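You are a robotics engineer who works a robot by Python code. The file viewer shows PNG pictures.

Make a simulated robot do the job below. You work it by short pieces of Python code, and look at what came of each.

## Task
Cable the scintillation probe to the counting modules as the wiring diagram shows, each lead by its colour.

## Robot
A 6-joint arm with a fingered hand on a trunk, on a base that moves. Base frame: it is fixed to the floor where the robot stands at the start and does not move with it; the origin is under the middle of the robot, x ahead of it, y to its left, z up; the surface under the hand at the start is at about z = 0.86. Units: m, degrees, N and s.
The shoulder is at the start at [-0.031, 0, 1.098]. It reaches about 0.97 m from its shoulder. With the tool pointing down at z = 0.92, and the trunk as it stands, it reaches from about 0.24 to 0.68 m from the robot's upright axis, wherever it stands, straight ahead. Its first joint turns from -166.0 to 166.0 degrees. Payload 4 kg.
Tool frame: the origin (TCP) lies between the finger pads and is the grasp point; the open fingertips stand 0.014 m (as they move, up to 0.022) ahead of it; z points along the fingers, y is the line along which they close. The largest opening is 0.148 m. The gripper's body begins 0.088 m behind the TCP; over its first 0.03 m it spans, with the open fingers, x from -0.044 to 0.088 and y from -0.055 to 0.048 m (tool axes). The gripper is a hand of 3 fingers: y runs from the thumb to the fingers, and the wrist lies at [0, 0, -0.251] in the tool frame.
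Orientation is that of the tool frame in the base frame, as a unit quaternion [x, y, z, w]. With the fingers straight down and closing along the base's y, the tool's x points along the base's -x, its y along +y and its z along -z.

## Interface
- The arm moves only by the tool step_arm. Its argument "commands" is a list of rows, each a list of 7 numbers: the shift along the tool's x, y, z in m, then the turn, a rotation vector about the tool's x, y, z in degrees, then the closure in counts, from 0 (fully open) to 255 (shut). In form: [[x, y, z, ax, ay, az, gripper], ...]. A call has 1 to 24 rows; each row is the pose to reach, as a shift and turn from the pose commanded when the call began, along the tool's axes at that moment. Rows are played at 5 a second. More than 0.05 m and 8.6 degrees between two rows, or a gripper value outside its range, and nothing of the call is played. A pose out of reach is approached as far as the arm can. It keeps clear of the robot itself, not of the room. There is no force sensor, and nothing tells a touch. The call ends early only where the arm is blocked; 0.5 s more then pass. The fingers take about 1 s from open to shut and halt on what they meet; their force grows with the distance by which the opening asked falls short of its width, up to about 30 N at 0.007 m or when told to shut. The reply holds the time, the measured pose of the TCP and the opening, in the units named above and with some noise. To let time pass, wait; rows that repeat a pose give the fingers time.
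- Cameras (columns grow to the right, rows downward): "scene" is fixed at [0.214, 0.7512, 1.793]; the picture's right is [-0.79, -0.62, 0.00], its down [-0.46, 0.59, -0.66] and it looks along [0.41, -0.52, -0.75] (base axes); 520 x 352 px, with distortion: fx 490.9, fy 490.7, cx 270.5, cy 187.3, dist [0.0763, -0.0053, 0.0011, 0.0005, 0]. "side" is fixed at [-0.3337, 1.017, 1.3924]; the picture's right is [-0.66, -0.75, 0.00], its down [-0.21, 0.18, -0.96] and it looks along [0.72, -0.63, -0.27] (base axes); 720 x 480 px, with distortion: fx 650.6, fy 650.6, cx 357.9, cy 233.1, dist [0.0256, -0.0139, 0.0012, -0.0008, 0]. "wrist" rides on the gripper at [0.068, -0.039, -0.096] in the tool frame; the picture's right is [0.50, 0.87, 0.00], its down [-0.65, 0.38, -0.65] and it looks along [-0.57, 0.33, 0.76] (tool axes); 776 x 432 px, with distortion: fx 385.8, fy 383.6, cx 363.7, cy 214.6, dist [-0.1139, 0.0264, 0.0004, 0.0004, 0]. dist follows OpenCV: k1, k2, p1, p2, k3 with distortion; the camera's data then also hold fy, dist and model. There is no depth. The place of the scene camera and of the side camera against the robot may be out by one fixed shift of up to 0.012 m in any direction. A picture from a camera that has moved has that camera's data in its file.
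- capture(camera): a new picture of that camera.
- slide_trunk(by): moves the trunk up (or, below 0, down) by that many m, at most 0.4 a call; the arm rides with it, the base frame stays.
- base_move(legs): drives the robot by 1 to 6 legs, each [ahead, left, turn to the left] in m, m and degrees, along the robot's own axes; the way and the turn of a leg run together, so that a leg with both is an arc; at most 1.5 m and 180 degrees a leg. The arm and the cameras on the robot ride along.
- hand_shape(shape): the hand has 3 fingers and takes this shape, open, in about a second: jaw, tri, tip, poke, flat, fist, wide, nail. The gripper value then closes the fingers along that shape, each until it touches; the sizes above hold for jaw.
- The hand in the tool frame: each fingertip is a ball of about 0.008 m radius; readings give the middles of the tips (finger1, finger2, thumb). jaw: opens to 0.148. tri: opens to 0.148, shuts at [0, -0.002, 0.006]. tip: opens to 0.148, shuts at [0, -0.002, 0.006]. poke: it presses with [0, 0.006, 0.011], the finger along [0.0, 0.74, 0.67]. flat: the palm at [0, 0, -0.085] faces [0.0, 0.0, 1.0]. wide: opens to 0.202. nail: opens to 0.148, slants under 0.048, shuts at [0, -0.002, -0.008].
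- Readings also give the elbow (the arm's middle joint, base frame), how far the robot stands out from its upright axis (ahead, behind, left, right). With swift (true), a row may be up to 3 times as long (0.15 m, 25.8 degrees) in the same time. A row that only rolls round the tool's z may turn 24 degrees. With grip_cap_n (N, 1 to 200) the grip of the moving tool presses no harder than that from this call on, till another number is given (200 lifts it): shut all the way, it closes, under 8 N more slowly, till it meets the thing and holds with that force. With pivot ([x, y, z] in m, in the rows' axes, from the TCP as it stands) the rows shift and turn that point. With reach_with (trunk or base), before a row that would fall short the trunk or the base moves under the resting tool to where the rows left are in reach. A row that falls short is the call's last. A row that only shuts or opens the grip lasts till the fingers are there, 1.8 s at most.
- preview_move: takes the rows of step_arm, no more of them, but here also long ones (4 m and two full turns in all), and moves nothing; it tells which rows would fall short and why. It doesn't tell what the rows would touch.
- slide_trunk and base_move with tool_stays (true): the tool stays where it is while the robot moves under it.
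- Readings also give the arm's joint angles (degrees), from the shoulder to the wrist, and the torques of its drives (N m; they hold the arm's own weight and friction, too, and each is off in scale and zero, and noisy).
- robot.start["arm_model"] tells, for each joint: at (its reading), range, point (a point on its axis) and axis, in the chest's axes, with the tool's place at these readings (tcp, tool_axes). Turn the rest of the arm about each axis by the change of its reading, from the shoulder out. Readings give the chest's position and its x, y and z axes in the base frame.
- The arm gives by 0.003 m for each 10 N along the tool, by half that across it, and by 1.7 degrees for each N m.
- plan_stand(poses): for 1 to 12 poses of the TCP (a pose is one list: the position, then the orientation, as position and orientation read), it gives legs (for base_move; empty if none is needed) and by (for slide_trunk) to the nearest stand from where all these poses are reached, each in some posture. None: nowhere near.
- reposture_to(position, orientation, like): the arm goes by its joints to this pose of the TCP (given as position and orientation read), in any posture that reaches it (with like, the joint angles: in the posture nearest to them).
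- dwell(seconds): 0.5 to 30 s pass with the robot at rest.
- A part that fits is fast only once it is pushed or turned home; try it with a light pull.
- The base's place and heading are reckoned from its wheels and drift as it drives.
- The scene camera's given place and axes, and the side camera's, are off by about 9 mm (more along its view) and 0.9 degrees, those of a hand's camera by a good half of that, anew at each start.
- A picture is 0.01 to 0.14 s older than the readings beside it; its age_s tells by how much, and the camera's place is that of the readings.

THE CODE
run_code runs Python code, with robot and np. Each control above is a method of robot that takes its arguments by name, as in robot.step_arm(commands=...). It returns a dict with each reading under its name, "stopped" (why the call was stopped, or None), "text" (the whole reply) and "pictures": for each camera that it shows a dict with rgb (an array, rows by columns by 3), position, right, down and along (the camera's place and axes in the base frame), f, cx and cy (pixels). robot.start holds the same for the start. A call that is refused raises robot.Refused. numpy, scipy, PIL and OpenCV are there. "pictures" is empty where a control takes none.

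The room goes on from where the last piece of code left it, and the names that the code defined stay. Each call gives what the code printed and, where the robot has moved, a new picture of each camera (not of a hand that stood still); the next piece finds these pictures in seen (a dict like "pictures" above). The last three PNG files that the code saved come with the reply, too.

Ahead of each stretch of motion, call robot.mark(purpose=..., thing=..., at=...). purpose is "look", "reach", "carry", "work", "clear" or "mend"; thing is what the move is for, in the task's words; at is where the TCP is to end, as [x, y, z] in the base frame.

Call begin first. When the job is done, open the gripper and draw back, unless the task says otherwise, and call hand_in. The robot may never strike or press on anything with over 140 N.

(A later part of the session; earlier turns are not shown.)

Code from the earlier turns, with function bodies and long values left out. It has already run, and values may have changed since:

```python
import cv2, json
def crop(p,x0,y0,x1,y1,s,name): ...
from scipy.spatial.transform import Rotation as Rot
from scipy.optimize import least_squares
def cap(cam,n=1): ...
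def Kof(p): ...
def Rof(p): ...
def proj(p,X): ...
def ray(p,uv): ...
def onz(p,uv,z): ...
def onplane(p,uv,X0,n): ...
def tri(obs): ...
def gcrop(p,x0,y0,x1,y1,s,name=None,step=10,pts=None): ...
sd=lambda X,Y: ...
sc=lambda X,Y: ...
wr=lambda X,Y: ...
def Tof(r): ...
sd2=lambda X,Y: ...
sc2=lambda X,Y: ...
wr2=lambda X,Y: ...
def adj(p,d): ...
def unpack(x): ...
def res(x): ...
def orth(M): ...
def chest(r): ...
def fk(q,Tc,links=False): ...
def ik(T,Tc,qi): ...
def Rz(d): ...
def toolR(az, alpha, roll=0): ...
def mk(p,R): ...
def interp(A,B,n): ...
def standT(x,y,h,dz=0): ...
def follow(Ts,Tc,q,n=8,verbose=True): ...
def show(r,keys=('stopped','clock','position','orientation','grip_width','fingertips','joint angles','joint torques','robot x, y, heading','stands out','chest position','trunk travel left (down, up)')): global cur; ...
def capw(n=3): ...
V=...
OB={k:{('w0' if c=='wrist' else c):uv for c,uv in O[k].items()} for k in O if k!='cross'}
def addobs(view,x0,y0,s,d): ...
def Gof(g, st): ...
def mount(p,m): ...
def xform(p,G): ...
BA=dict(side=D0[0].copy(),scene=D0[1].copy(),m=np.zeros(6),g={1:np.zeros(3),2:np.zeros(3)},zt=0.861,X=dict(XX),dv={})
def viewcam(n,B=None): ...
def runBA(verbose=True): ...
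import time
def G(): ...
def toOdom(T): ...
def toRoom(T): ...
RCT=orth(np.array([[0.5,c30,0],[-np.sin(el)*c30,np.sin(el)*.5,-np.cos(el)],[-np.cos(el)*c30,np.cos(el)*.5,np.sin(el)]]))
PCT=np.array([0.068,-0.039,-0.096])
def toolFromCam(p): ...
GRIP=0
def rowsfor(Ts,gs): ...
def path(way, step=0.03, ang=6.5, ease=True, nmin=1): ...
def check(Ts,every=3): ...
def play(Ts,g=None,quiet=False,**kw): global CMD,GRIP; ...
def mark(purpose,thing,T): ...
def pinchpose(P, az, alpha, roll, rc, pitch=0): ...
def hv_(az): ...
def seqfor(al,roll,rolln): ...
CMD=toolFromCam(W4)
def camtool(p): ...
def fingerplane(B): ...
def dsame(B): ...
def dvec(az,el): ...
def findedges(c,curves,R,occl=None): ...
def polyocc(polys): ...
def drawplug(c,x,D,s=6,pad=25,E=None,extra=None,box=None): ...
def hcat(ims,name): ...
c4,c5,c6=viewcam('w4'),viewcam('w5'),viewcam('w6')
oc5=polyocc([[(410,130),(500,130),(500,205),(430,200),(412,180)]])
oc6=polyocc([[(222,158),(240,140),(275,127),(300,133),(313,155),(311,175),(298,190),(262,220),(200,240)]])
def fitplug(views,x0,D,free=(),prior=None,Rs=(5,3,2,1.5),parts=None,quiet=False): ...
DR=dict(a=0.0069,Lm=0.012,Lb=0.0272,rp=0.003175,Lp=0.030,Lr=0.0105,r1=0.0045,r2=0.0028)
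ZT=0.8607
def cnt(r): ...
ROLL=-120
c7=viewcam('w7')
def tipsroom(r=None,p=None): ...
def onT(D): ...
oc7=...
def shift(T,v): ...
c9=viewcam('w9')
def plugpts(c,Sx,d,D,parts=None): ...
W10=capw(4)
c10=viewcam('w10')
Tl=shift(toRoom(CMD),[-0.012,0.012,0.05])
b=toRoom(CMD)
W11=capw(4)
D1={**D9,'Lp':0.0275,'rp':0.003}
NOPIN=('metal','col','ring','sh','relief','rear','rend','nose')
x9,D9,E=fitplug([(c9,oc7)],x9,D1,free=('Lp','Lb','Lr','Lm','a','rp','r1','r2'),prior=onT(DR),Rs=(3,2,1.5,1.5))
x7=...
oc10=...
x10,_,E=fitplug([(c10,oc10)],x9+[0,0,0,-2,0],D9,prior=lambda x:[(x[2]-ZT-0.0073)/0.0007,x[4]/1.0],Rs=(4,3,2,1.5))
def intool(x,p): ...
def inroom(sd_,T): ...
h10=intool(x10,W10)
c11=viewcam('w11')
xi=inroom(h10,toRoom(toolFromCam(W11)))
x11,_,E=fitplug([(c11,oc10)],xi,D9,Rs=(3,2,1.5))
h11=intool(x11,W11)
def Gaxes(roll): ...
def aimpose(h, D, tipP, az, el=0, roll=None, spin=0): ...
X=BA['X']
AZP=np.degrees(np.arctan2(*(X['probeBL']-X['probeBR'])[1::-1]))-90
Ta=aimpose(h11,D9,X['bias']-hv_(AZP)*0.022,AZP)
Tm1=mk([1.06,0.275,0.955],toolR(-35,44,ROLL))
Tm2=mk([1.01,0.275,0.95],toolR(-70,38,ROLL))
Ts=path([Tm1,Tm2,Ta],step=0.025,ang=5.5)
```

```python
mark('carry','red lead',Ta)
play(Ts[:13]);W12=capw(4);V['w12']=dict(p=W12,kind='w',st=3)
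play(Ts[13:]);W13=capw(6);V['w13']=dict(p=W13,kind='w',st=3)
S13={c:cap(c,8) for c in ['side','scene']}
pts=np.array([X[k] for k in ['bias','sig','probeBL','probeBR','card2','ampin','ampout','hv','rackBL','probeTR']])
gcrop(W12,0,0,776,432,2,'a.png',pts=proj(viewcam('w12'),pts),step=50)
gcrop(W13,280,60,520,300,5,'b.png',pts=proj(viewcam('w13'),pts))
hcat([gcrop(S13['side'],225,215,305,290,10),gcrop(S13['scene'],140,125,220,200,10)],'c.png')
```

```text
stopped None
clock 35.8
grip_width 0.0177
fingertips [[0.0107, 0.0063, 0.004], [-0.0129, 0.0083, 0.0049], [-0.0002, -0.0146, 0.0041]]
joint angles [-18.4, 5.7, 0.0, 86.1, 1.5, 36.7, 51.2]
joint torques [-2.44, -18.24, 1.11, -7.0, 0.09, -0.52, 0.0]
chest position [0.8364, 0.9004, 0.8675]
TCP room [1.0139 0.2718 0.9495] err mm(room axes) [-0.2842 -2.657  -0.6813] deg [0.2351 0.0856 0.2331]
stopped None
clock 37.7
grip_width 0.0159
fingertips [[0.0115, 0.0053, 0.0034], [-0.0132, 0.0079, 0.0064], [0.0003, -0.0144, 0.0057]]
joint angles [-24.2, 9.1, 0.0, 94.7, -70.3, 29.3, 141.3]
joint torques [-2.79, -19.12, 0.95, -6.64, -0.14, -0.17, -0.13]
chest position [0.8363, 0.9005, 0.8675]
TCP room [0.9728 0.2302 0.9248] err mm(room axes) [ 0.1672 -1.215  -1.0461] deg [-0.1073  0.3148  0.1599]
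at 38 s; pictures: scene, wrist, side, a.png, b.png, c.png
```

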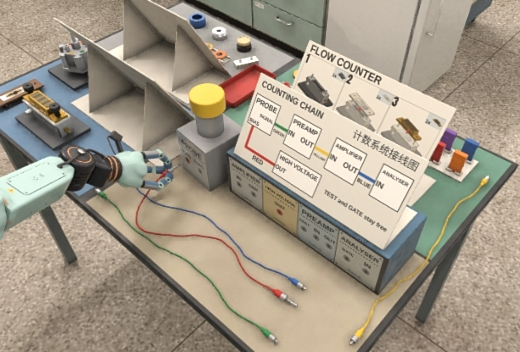

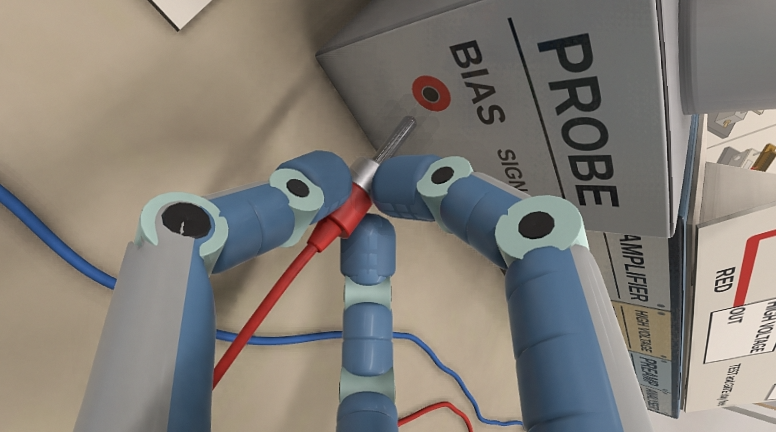

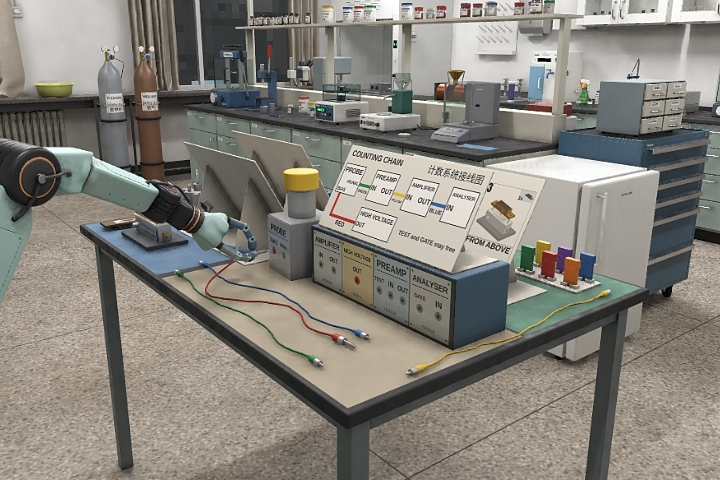

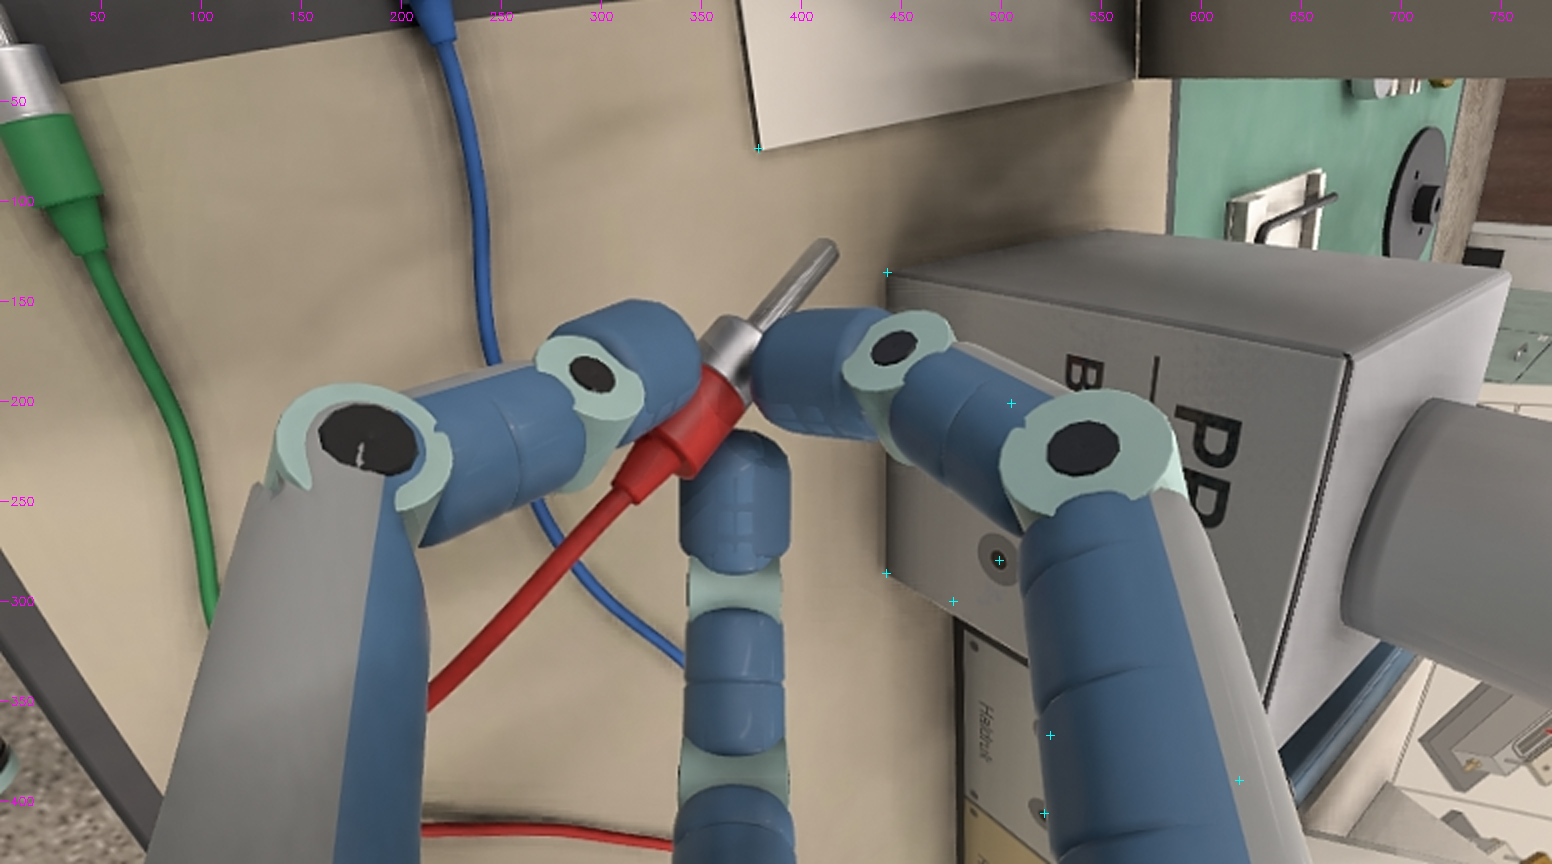

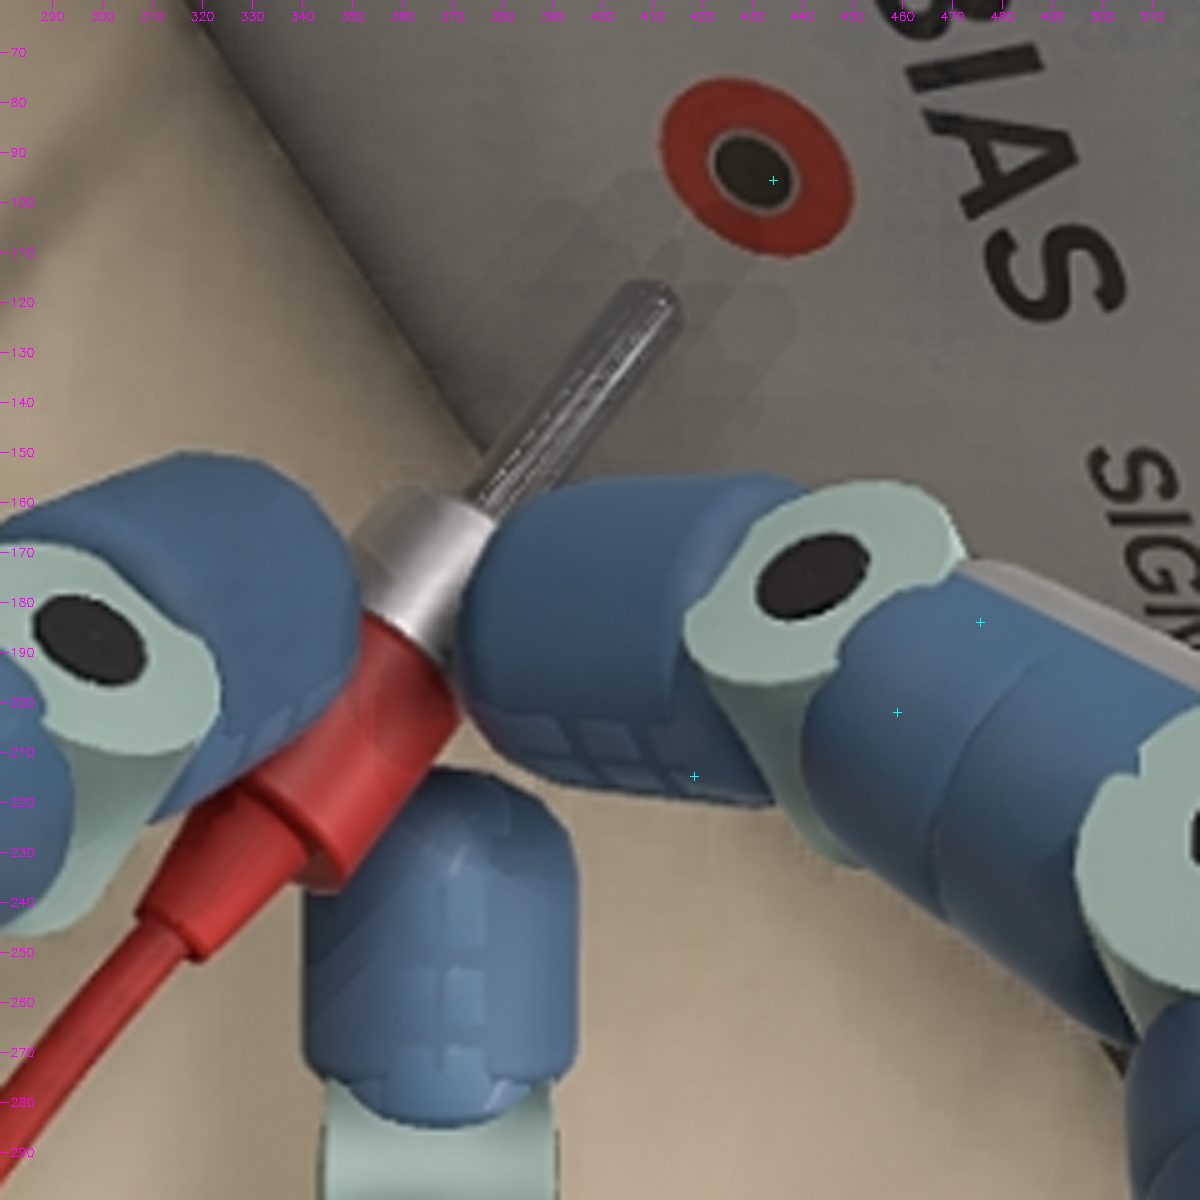

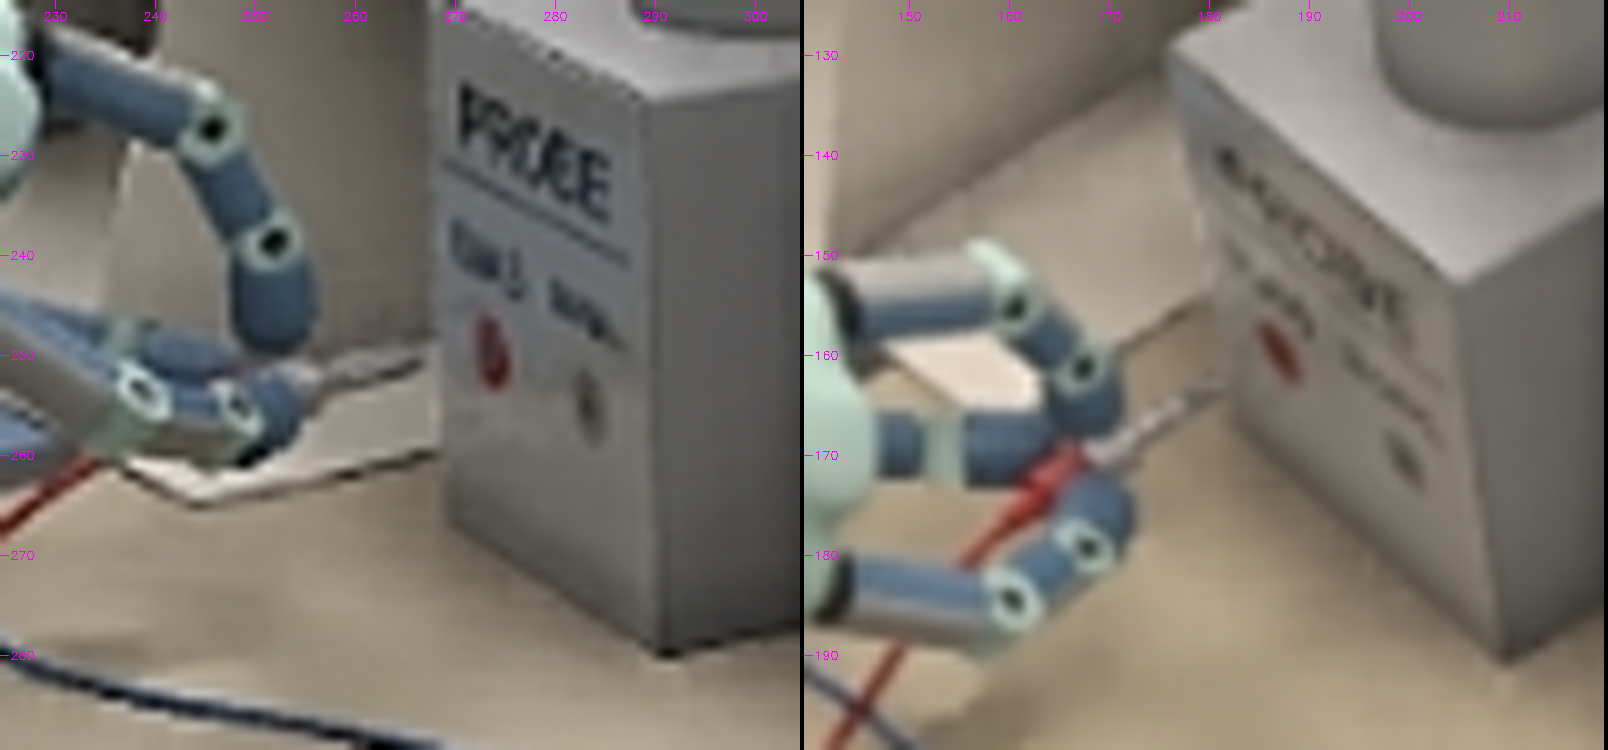

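```python
def sockcurves(Pc,az,radii):
    u=np.array([-np.sin(np.radians(az)),np.cos(np.radians(az)),0]);w=np.array([0,0,1.]);t=np.linspace(0,2*np.pi,33)[:-1,None]
    return [('c',Pc+r*(np.cos(t)*u+np.sin(t)*w)) for r in radii]
def fitsock(c,P0,az,radii=(0.009,0.0035),occl=None,Rs=(6,3,1.5,1.2),freer=True):
    u=np.array([-np.sin(np.radians(az)),np.cos(np.radians(az)),0]);w=np.array([0,0,1.]);x=np.r_[0,0,radii];x0=x.copy();P0=np.array(P0)
    for i,R in enumerate(Rs):
        nn=1 if i<2 else len(radii)
        E=findedges(c,sockcurves(P0+x[0]*u+x[1]*w,az,x[2:2+nn]),R,occl)
        def f(x):
            r=[]
            for (t,P),(e,n,ok) in zip(sockcurves(P0+x[0]*u+x[1]*w,az,x[2:2+nn]),E):
                z=(((proj(c,P)-e)*n).sum(1)/0.3)[ok];r.append(np.sign(z)*np.sqrt(4*np.log1p(z*z/4)))
            return np.concatenate(r+[(x-x0)/np.r_[0.01,0.01,[0.001 if freer else 2e-5]*len(radii)]])
        s=least_squares(f,x,x_scale=1e-3);x=s.x
    Pc=P0+x[0]*u+x[1]*w;return Pc,proj(c,Pc)[0],x,np.median(np.abs(s.fun))*0.3
c12,c13=viewcam('w12'),viewcam('w13')
for n,k,oc in [('w13','bias',None),('w12','sig',polyocc([[(503,240),(560,240),(560,320),(511,300)]])),('w5','bias',None),('w4','bias',None),('w4','sig',None),('w3','bias',None),('w3','sig',None),('w2','bias',None),('w2','sig',None)]:
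    c=viewcam(n);Pc,uv,x,m=fitsock(c,X[k],AZP,occl=oc,Rs=(6,3,1.5,1.2) if n=='w13' else (2.5,2,1.2,1));print(n,k,uv,OB[k].get(n),x*1000,m);OB[k][n]=tuple(uv)
gcrop(W13,140,0,340,90,7,'a.png',pts=proj(c13,[X['card2'],X['probeBL']]))
hcat([gcrop(W12,360,55,460,155,7,pts=proj(c12,[X['card2'],X['probeBL']])),gcrop(W12,425,260,525,360,7,pts=proj(c12,[X['probeBR'],X['sig']]))],'b.png')
gcrop(W13,580,180,720,432,4,'c.png',pts=proj(c13,[X['probeTR'],X['rackTL'],X['rackTR']]))
```

```text
w13 bias [430.2966  93.7676] None [ 1.2002 -1.4972  9.127   3.5732] 0.1435126071116982
w12 sig [499.0208 279.4217] None [ 0.133  -0.2895  8.9887  3.206 ] 0.0662863594818938
w5 bias [304.9588 414.3987] (304.92857142857144, 414.35714285714283) [ 0.1526 -0.1045  9.0655  3.3968] 0.02720037794910789
w4 bias [245.2372 393.6439] (245.05555555555554, 393.5) [0.0727 0.159  9.0049 3.3482] 0.01714589503747186
w4 sig [193.6036 377.342 ] (193.5, 377.27777777777777) [0.0769 0.104  9.0191 3.0891] 0.07797223369873475
w3 bias [243.0645 355.8556] (243.1, 355.9) [-0.0629  0.4523  9.057   3.1738] 0.04521926925895534
w3 sig [201.4155 340.9417] (201.5, 340.9) [0.0845 0.1944 9.1267 3.0789] 0.04606751165297634
w2 bias [266.9767 255.0423] (266.9, 254.9) [0.1008 0.0634 8.9054 2.7708] 0.05027858421621399
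w2 sig [234.8564 239.8133] (234.7, 239.7) [ 0.1027 -0.0486  8.7379  3.0619] 0.039817045536057596
at 38 s; pictures: a.png, b.png, c.png
```

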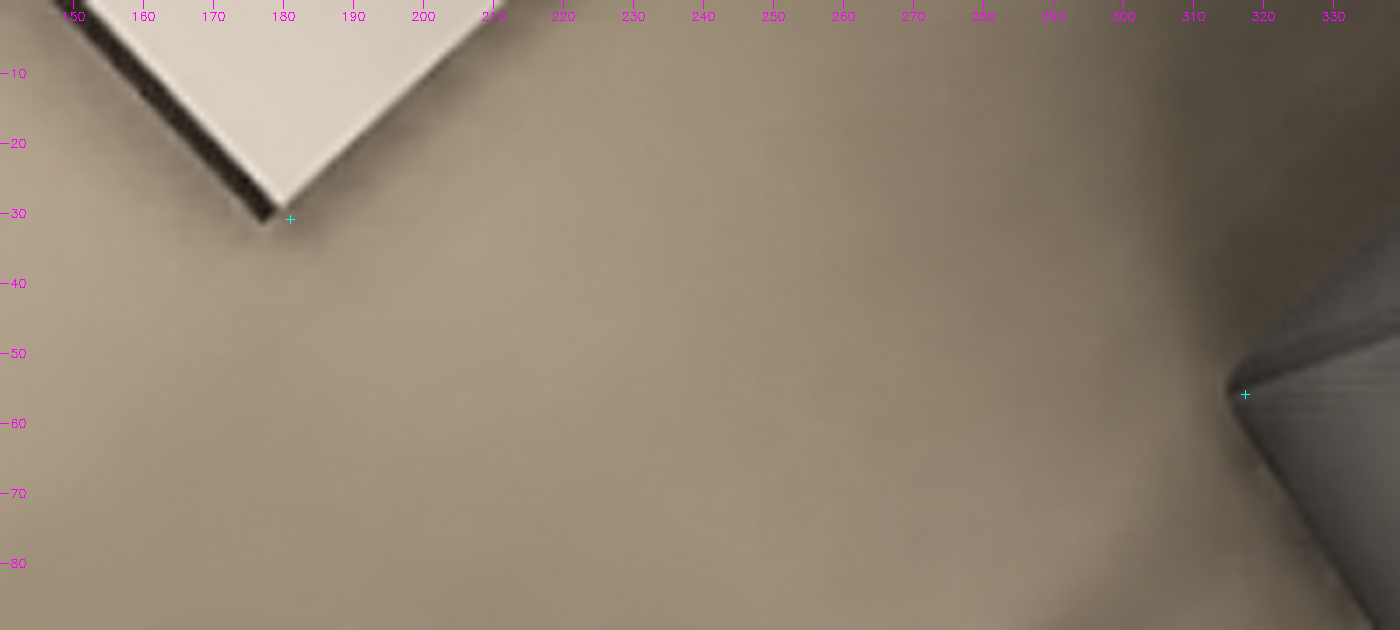

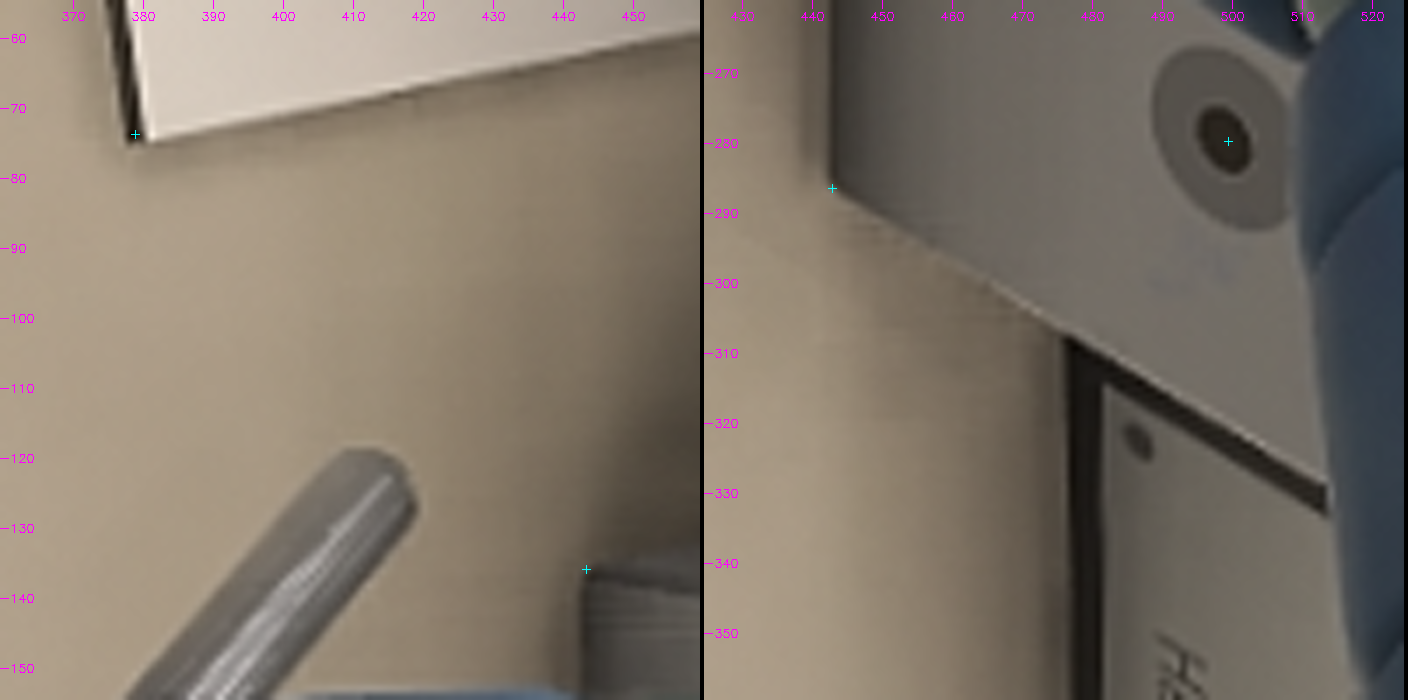

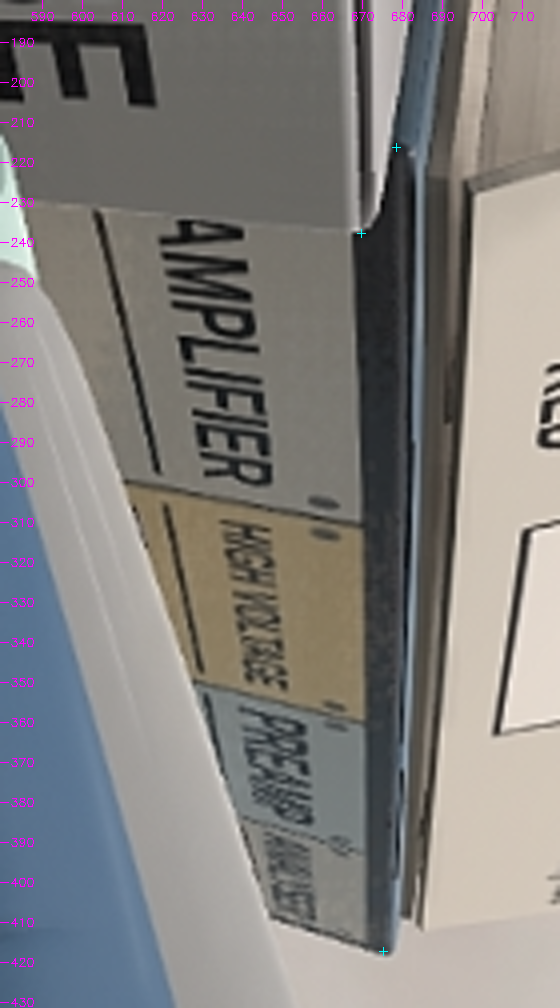

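```python
addobs('w13',140,0,7,dict(card2=(279,208),probeBL=(1232,388)))
addobs('w12',360,55,7,dict(card2=(148,140),probeBL=(584,570)));addobs('w12',425,260,7,dict(probeBR=(832-704,188)))
addobs('w13',580,180,4,dict(probeTR=(360,229),rackTR=(388,951)))
OB['foot']['w7']=(280+750/6-.5,120+770/6-.5);OB['foot']['w9']=(280+742/6-.5,90+942/6-.5)
for n in ('w8','w10','w11'): V.pop(n)
for k in ['r2tip','r2mid','b2tip','g2tip']: OB.pop(k,None)
t=time.time();runBA();print(time.time()-t);X=BA['X']
print({n:np.round(v[:3]*1000,2) for n,v in BA['dv'].items()})
```

```text
rms 0.5580524856161776 zt 0.8600455140600797 mount [-1.1607 -3.2424 -1.9291] [ 0.1906 -0.161  -0.0388] {1: (array([-0.0074,  0.0018]), np.float64(1.744334010295241)), 2: (array([-0.0012,  0.0339]), np.float64(2.9249884394209826)), 3: (array([-0.0006,  0.034 ]), np.float64(2.9622926871646422))}
bias [0.9621 0.1628 0.9138] {'w13': (1.0, -0.0)}
sig [0.9087 0.1713 0.9139] {}
ampin [0.8009 0.1439 0.9139] {}
ampout [0.7518 0.1468 0.9139] {}
hv [0.667  0.1518 0.9139] {}
test [0.5933 0.1561 0.9139] {}
prein [0.5572 0.1583 0.9139] {}
preout [0.5217 0.1603 0.9139] {}
gate [0.4729 0.1632 0.9139] {}
anin [0.4231 0.1661 0.9139] {}
rackBR [0.384  0.1669 0.8615] {}
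rackTR [0.3842 0.1674 0.9982] {}
rackBL [0.8395 0.1395 0.8598] {}
rackTL [0.839 0.139 0.996] {}
probeBR [0.8768 0.1748 0.8603] {}
btip [0.513  0.2575 0.8654] {}
bmid [0.535  0.2581 0.8664] {}
rtip [0.5017 0.301  0.8677] {}
rmid [0.5456 0.2993 0.8677] {}
gtip [0.4854 0.3894 0.8667] {}
gmid [0.507  0.3897 0.8668] {}
ytip [0.3693 0.3023 0.8666] {}
ymid [0.368  0.2814 0.8679] {'w0': (-0.1, -0.9)}
b2mid [1.1133 0.2781 0.8666] {}
g2mid [1.0925 0.356  0.867 ] {}
y2mid [ 0.3389 -0.3037  0.8671] {}
tabc [ 0.2962 -0.4135  0.8609] {}
matc [ 0.3104 -0.4074  0.8601] {}
plc [ 0.3805 -0.3553  0.865 ] {}
cardc [ 0.4376 -0.2254  0.8614] {}
matfar [1.0988 0.3961 0.8595] {}
rackTRb [0.3749 0.0227 0.998 ] {}
cardTL [0.8121 0.0386 1.1794] {}
cardTR [0.3975 0.0603 1.1761] {}
cardBR [0.403  0.1601 1.0052] {'scene': (-1.2, 0.1)}
probeBL [0.9934 0.1568 0.8604] {'w1': (-0.4, 1.1)}
probeTR [0.8778 0.1749 0.9972] {}
card2 [1.0438 0.1984 0.8606] {'w12': (-1.3, -0.4)}
foot [1.1276 0.1827 0.8611] {}
8.189021825790405
{'w0': array([-0.1 , -0.1 ,  0.05]), 'w1': array([-0.  ,  0.  ,  0.02]), 'w2': array([ 0.  , -0.04,  0.08]), 'w3': array([-0.01,  0.04, -0.23]), 'w4': array([ 0.25, -0.04, -0.11]), 'w5': array([-0.21,  0.  , -0.19]), 'w6': array([ 0.09,  0.21, -0.09]), 'w7': array([0.27, 0.05, 0.05]), 'w9': array([-1.15, -0.82,  0.28]), 'w12': array([ 0.54,  0.18, -0.04]), 'w13': array([-0.36, -0.01,  0.17])}
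at 38 s; pictures: none, as the robot has not moved
```

```python
def pinchprior(p,Tt,sl=0.0005,sa=3.0):
    tp=np.array(p['tips'])@Tt[:3,:3].T+Tt[:3,3]
    lo=[1,2] if ROLL==-120 else [0,1];mid=tp[lo].mean(0);u=tp[lo[0]]-tp[lo[1]];u/=np.linalg.norm(u)
    def f(x):
        d=dvec(x[3],x[4]);Pc=x[:3]+d*((mid-x[:3])@d)
        return [((Pc-mid)@u)/sl,np.degrees(d@u)/sa]
    return f,mid,u
def truetool(n):
    c=viewcam(n);p=V[n]['p'];q=dict(p)
    if n in BA['dv']:
        R=Rot.from_rotvec(BA['m'][3:]).as_matrix().T@Rof(c);return mk(c['position']-R.T@BA['m'][:3]-R.T@RCT@PCT,R.T@RCT)
    return toRoom(toolFromCam(p))
def rel(x,D,k,az):
    d=dvec(x[3],x[4]);tp=x[:3]+d*D['Lp']-(X[k] if isinstance(k,str) else k);n=hv_(az);u=np.array([-n[1],n[0],0])
    print('tip rel socket mm: depth %.2f lateral(left+) %.2f up %.2f | yaw %.2f pitch %.2f'%(tp@n*1e3,tp@u*1e3,tp[2]*1e3,(x[3]-az+180)%360-180,x[4]));return tp
AZP=np.degrees(np.arctan2(*(X['probeBL']-X['probeBR'])[1::-1]))-90;print(AZP,np.degrees(np.arctan2(*(X['bias']-X['sig'])[1::-1]))-90)
c13=viewcam('w13');T13=truetool('w13')
oc13=polyocc([[(270,160),(315,146),(340,155),(354,175),(352,195),(335,212),(300,228)],[(369,186),(374,168),(390,153),(440,150),(440,222),(392,220),(375,205)]])
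pr,mid,u=pinchprior(W13,T13)
xs=[]
for nm,prr in (('free',None),('pinch',pr),('tight',pinchprior(W13,T13,0.0001,0.3)[0])):
    x13,_,E=fitplug([(c13,oc13)],inroom(h11,T13),D9,prior=prr,Rs=(4,3,2,1.5));rel(x13,D9,'bias',AZP);xs.append(x13)
    d=dvec(x13[3],x13[4]);Pc=x13[:3]+d*((mid-x13[:3])@d);print(nm,pr(x13),'axis above pinch',(Pc-mid)[2],'pinch behind shoulder',(x13[:3]-mid)@d)
CS=dict(viewcam('side'),rgb=S13['side']['rgb']);CC=dict(viewcam('scene'),rgb=S13['scene']['rgb'])
def axpts(x,D): d=dvec(x[3],x[4]);return [x[:3]+d*s for s in (D['Lp'],D['Lp']/2,0,-D['Lb'],-D['Lb']-D['Lr'])]
ims=[]
for x in (xs[0],xs[2]):
    ims.append(np.vstack([gcrop(CS,242,240,282,262,20,pts=proj(CS,axpts(x,D9)+[X['bias']]),step=5),gcrop(CC,152,153,192,183,20,pts=proj(CC,axpts(x,D9)+[X['bias']]),step=5)]))
hcat(ims,'a.png');hcat([drawplug(c13,x,D9,5,box=(300,70,460,265),extra=proj(c13,[X['bias']])) for x in (xs[0],xs[2])],'b.png')
```

```text
-98.77679305264154 -99.06178907697539
fit [0.9709 0.2115 0.9134] [-98.08   3.19] {} n 79 med 0.25 sd [0.2  0.15 0.24] [0.18 0.24]
tip rel socket mm: depth -21.62 lateral(left+) 1.66 up 1.15 | yaw 0.70 pitch 3.19
free [np.float64(0.08302405330268597), np.float64(0.1419936670655888)] axis above pinch -0.0026530223166667533 pinch behind shoulder 0.019077361845415666
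fit [0.9709 0.2115 0.9133] [-98.17   3.01] {} n 81 med 0.2 sd [0.18 0.14 0.21] [0.17 0.22]
tip rel socket mm: depth -21.64 lateral(left+) 1.59 up 1.01 | yaw 0.60 pitch 3.01
pinch [np.float64(0.06311091439452174), np.float64(0.1761821289128119)] axis above pinch -0.0026446016468546496 pinch behind shoulder 0.01905954045024309
fit [0.9709 0.2115 0.9134] [-98.12   3.02] {} n 81 med 0.24 sd [0.08 0.07 0.11] [0.11 0.15]
tip rel socket mm: depth -21.64 lateral(left+) 1.63 up 1.02 | yaw 0.66 pitch 3.02
tight [np.float64(0.05755131789997847), np.float64(0.15892377374002145)] axis above pinch -0.0026383222287775787 pinch behind shoulder 0.01906112009574572
at 38 s; pictures: a.png, b.png
```

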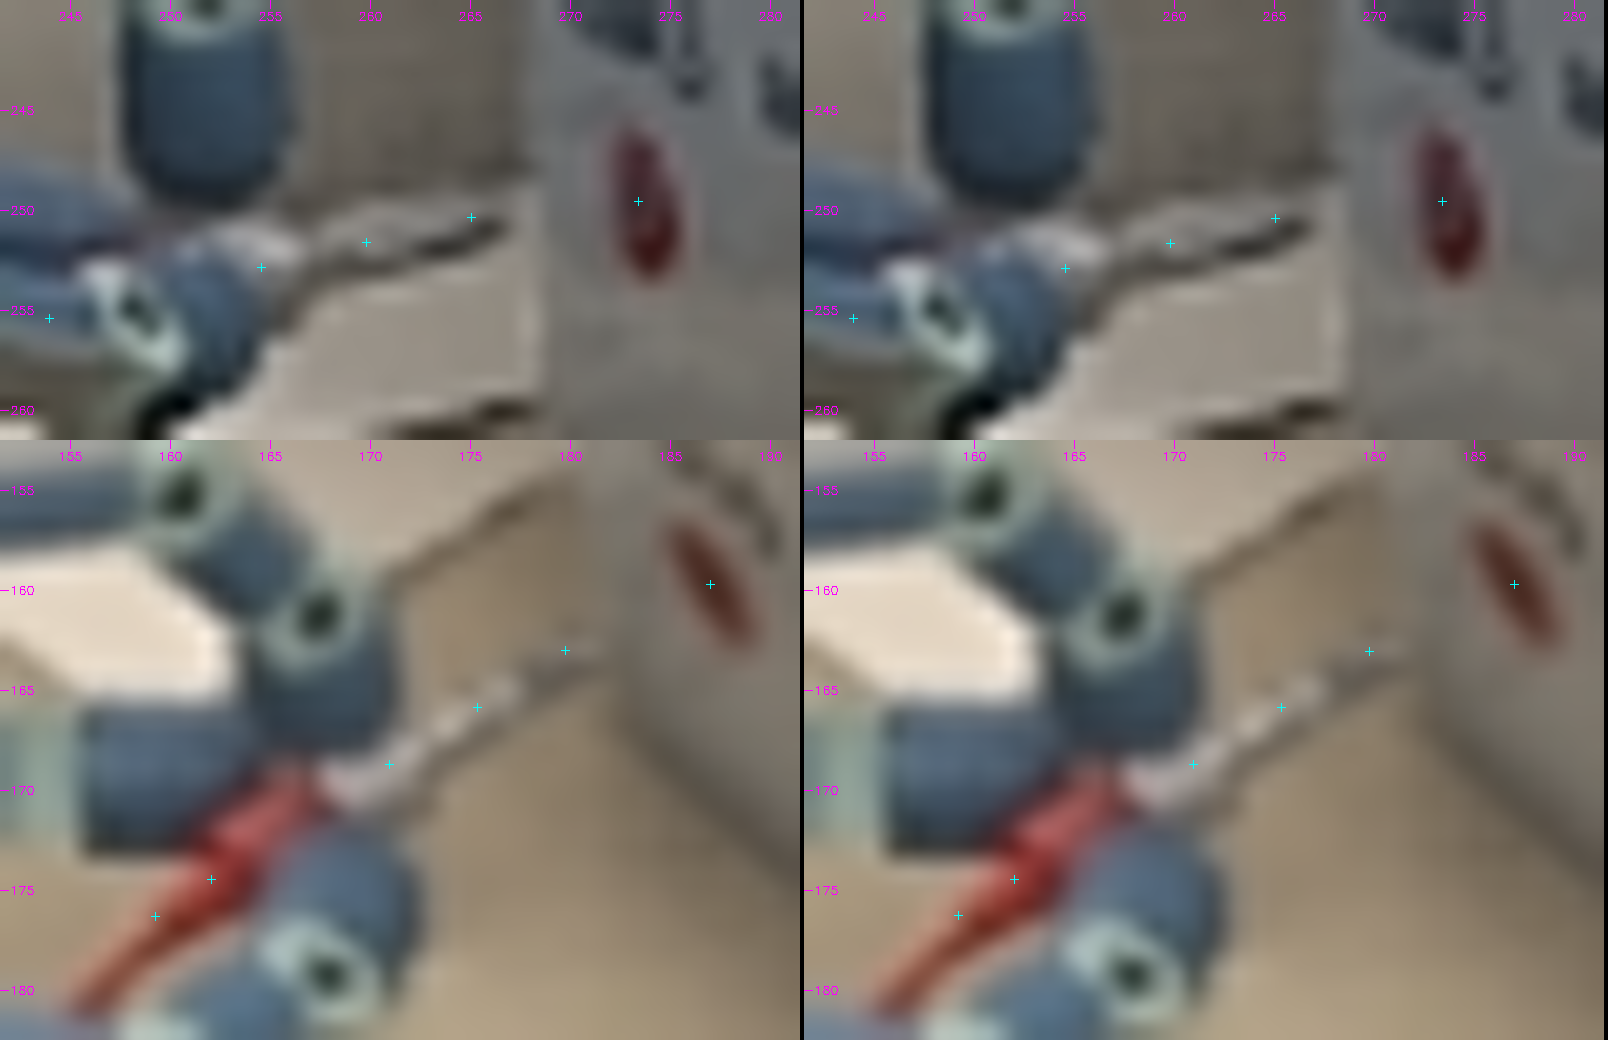

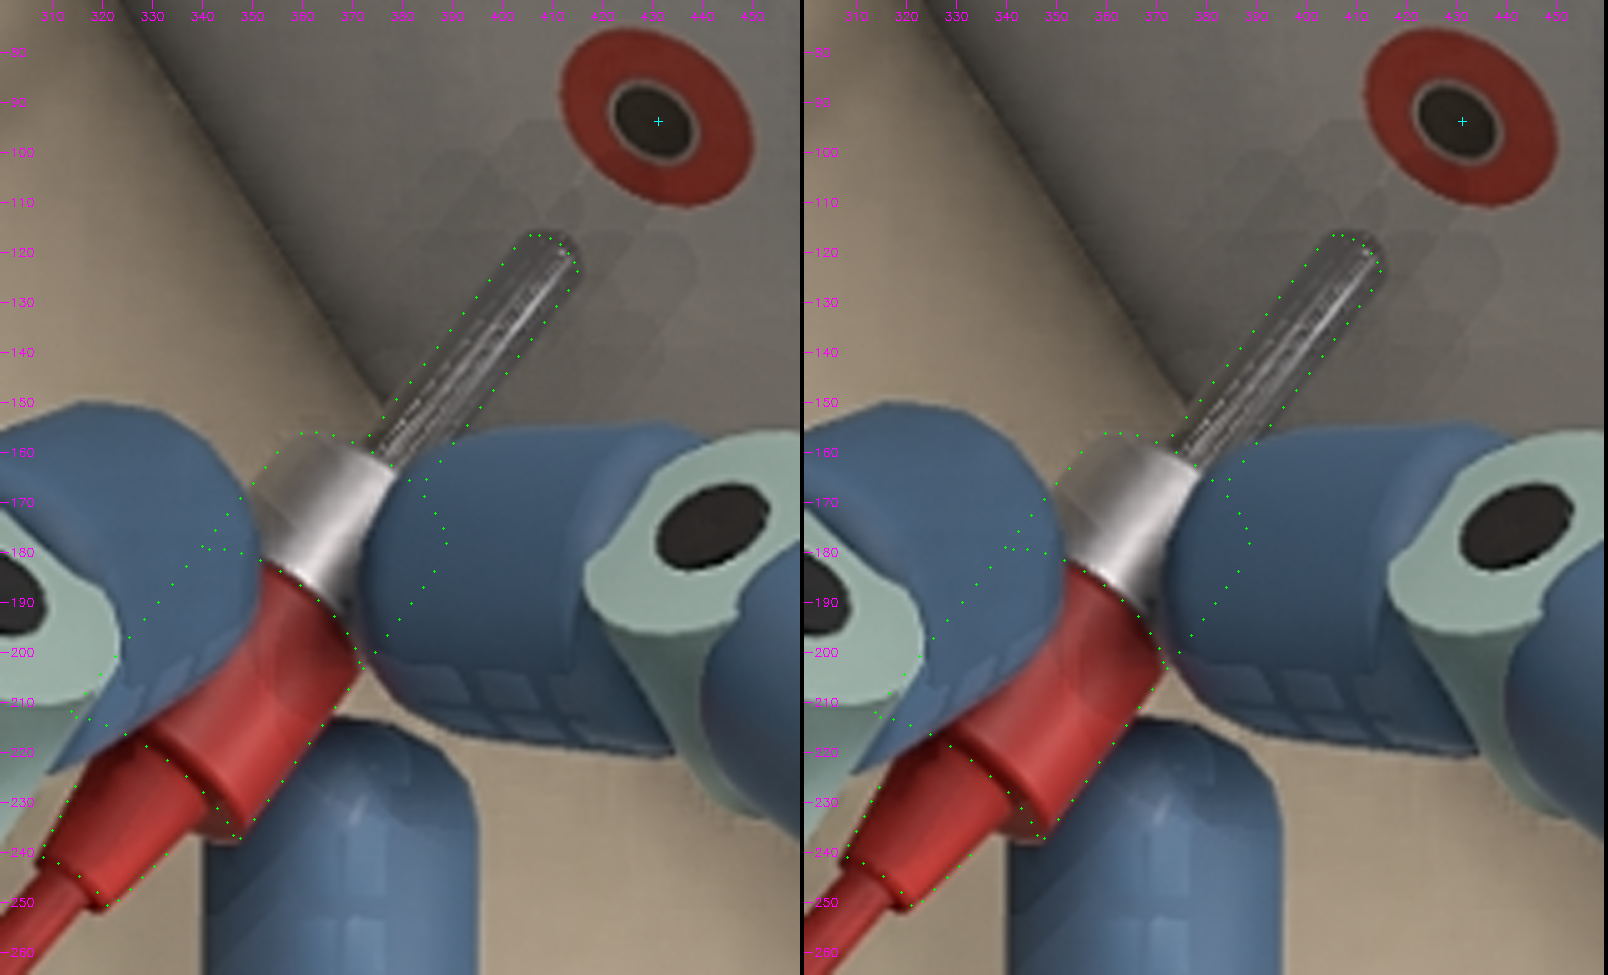

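```python
def correct(x,D,target,az,el=0,gain=1.0):
    # rigid change of the commanded pose that takes the measured pin tip to target with the axis az/el
    d=dvec(x[3],x[4]);dd=dvec(az,el);ax=np.cross(d,dd);R=Rot.from_rotvec(ax*gain).as_matrix();tip=x[:3]+d*D['Lp']
    M=mk(np.array(target)-R@tip,R);return M@toRoom(CMD)
AZP=-98.9;x13=xs[1]
Tn=correct(x13,D9,X['bias']-hv_(AZP)*0.0065,AZP)
mark('carry','red lead',Tn)
def rerun(n,x_prev,n_prev):
    return inroom(intoolT(x_prev,truetool(n_prev)),truetool(n))
def intoolT(x,T):
    I=np.linalg.inv(T);return I[:3,:3]@x[:3]+I[:3,3],I[:3,:3]@dvec(x[3],x[4])
h13=intoolT(x13,T13)
play(path([Tn],step=0.006,ang=2));W14=capw(6);V['w14']=dict(p=W14,kind='w',st=3);c14=viewcam('w14');T14=truetool('w14')
S14={c:cap(c,8) for c in ['side','scene']}
x14,_,E=fitplug([(c14,oc13)],inroom(h13,T14),D9,prior=pinchprior(W14,T14)[0],Rs=(3,2,1.5));rel(x14,D9,'bias',AZP)
def pinocc(c,x,D,m=2.5):
    pts=np.vstack([proj(c,P) for t,P in plugpts(c,x[:3],dvec(x[3],x[4]),{**D,'Lp':D['Lp']+0.001},('pin','nose','sh','metal'))]);h=cv2.convexHull(pts.astype(np.float32))
    return lambda uv:np.array([cv2.pointPolygonTest(h,(float(u),float(v)),True)>-m for u,v in uv])
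Pc,uv,xx,m=fitsock(c14,X['bias'],AZP,occl=pinocc(c14,x14,D9));print(uv,xx*1000,m);rel(x14,D9,Pc,AZP)
CS=dict(viewcam('side'),rgb=S14['side']['rgb']);CC=dict(viewcam('scene'),rgb=S14['scene']['rgb'])
a=np.vstack([gcrop(CS,247,238,287,262,16,pts=proj(CS,axpts(x14,D9)+[X['bias']]),step=5),gcrop(CC,157,150,197,180,16,pts=proj(CC,axpts(x14,D9)+[X['bias']]),step=5)])
hcat([drawplug(c14,x14,D9,6,box=(330,80,460,230),extra=[uv]),a],'a.png')
```

```text
stopped None
clock 38.9
grip_width 0.0159
fingertips [[0.0115, 0.0053, 0.0034], [-0.0132, 0.0079, 0.0064], [0.0003, -0.0144, 0.0057]]
joint angles [-23.0, 11.5, 0.0, 88.2, -57.5, 31.6, 128.5]
joint torques [-2.23, -20.25, 0.94, -6.82, -0.2, -0.37, -0.08]
chest position [0.8364, 0.9004, 0.8675]
TCP room [0.9696 0.2153 0.9289] err mm(room axes) [ 0.8976 -0.6402  1.5796] deg [ 0.1172 -0.1002  0.1384]
fit [0.9664 0.196  0.9155] [-98.5    0.24] {} n 81 med 0.15 sd [0.17 0.12 0.22] [0.16 0.21]
tip rel socket mm: depth -5.55 lateral(left+) -0.69 up 1.81 | yaw 0.40 pitch 0.24
[413.1141 110.6685] [0.091  0.8195 9.0576 3.5067] 0.14866389929773627
tip rel socket mm: depth -5.55 lateral(left+) -0.78 up 0.99 | yaw 0.40 pitch 0.24
at 39 s; pictures: scene, wrist, side, a.png
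```

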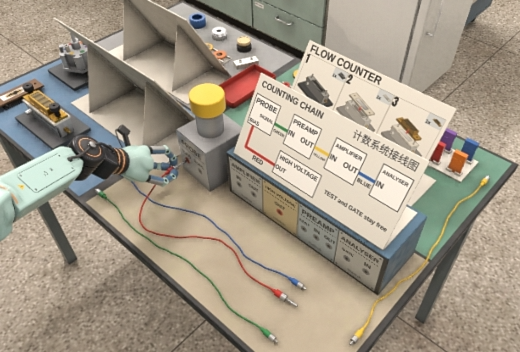

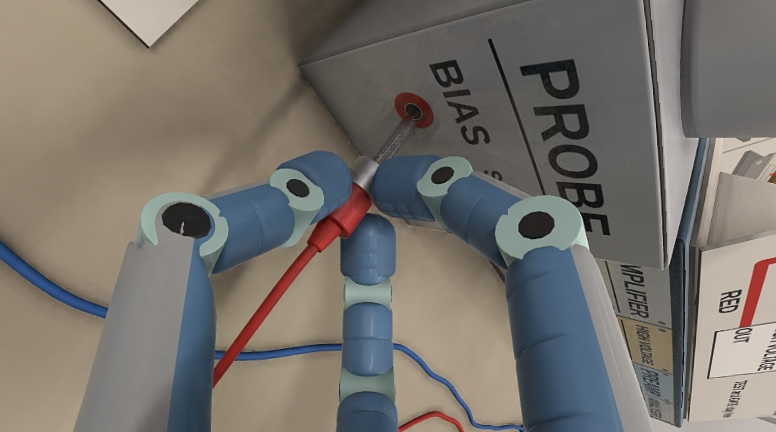

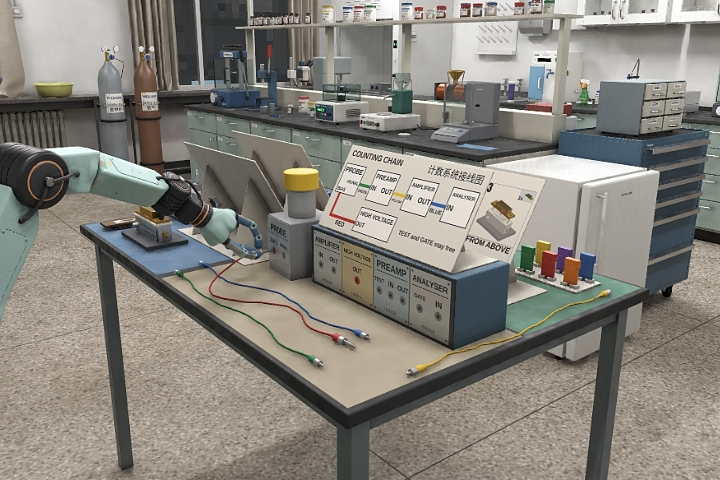

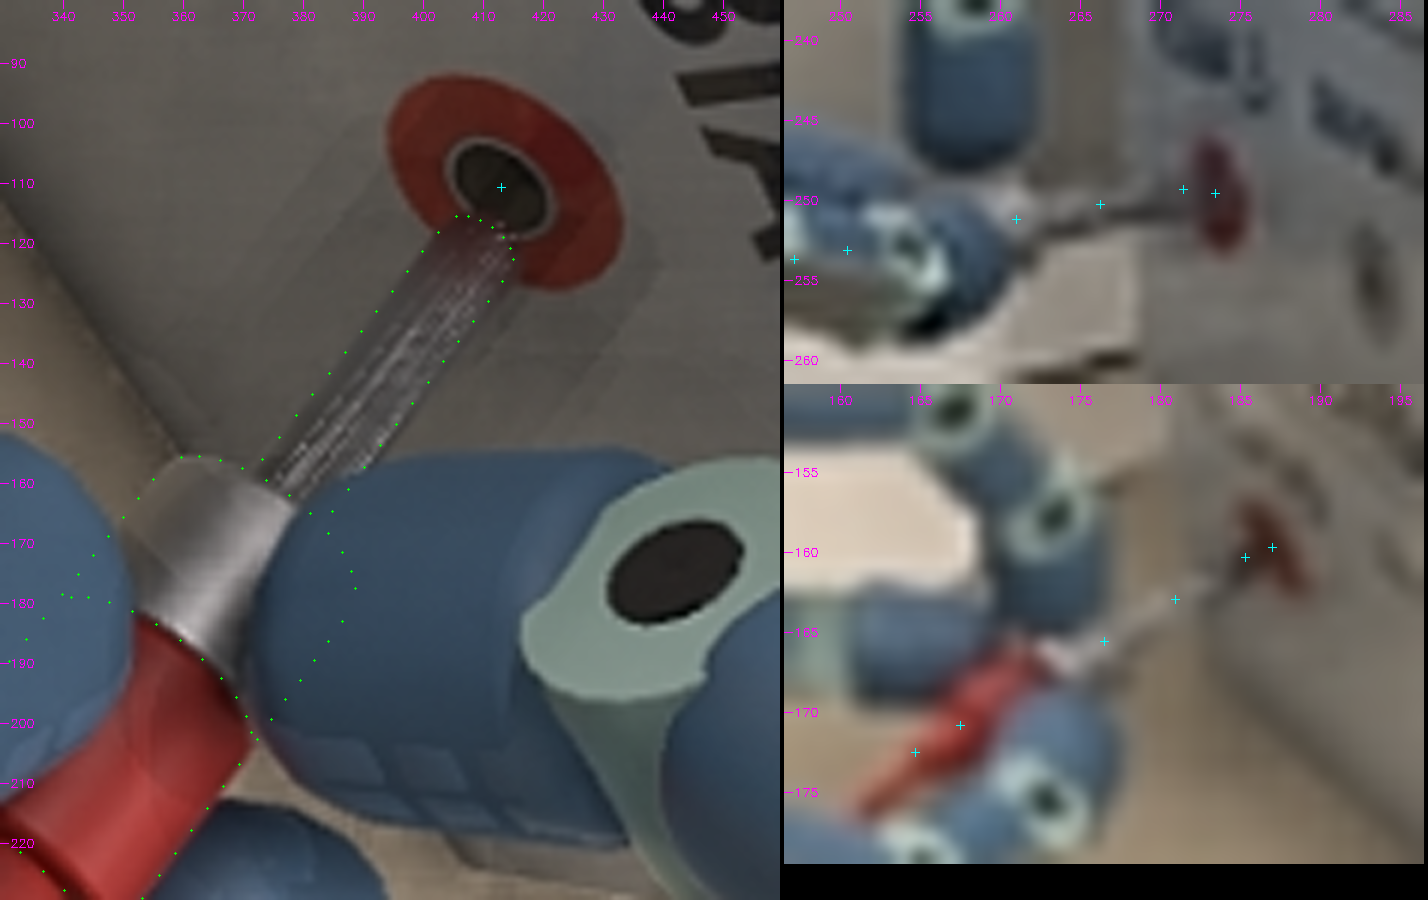

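```python
n=hv_(AZP)
Ts=[toOdom(correct(x14,D9,Pc+n*s,AZP)) for s in (-0.0045,-0.002,0.0005,0.003,0.006)]
mark('work','red lead',toRoom(Ts[-1]))
h14=intoolT(x14,T14)
play(Ts);W15=capw(6);V['w15']=dict(p=W15,kind='w',st=3);c15=viewcam('w15');T15=truetool('w15')
BODY=('metal','col','ring','sh','relief','rear','rend')
x15,_,E=fitplug([(c15,oc13)],inroom(h14,T15),D9,prior=pinchprior(W15,T15)[0],Rs=(4,3,2,1.5),parts=BODY);rel(x15,D9,'bias',AZP);print(intoolT(x15,T15),h14)
hcat([drawplug(c15,x15,D9,5,box=(300,80,460,265),extra=proj(c15,[X['bias']])),gcrop(W15,300,80,460,265,5)],'a.png')
```

```text
stopped None
clock 40.1
grip_width 0.0159
fingertips [[0.0115, 0.0053, 0.0034], [-0.0132, 0.0079, 0.0064], [0.0003, -0.0144, 0.0057]]
joint angles [-22.6, 13.4, 0.0, 85.5, -56.3, 32.1, 127.3]
joint torques [-2.95, -21.71, 0.88, -6.45, -0.32, -0.28, -0.02]
chest position [0.8364, 0.9003, 0.8675]
TCP room [0.9691 0.2023 0.9263] err mm(room axes) [ 1.0568 -1.9536 -0.2266] deg [0.02   0.124  0.1335]
fit [0.9651 0.1849 0.9133] [-99.92  -0.11] {} n 50 med 0.1 sd [0.23 0.17 0.23] [0.38 0.56]
tip rel socket mm: depth 5.59 lateral(left+) -0.90 up -0.59 | yaw -1.02 pitch -0.11
(array([0.0022, 0.0016, 0.0224]), array([0.539 , 0.3174, 0.7802])) (array([0.0024, 0.0015, 0.0226]), array([0.5509, 0.3077, 0.7758]))
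at 40 s; pictures: scene, wrist, side, a.png
```

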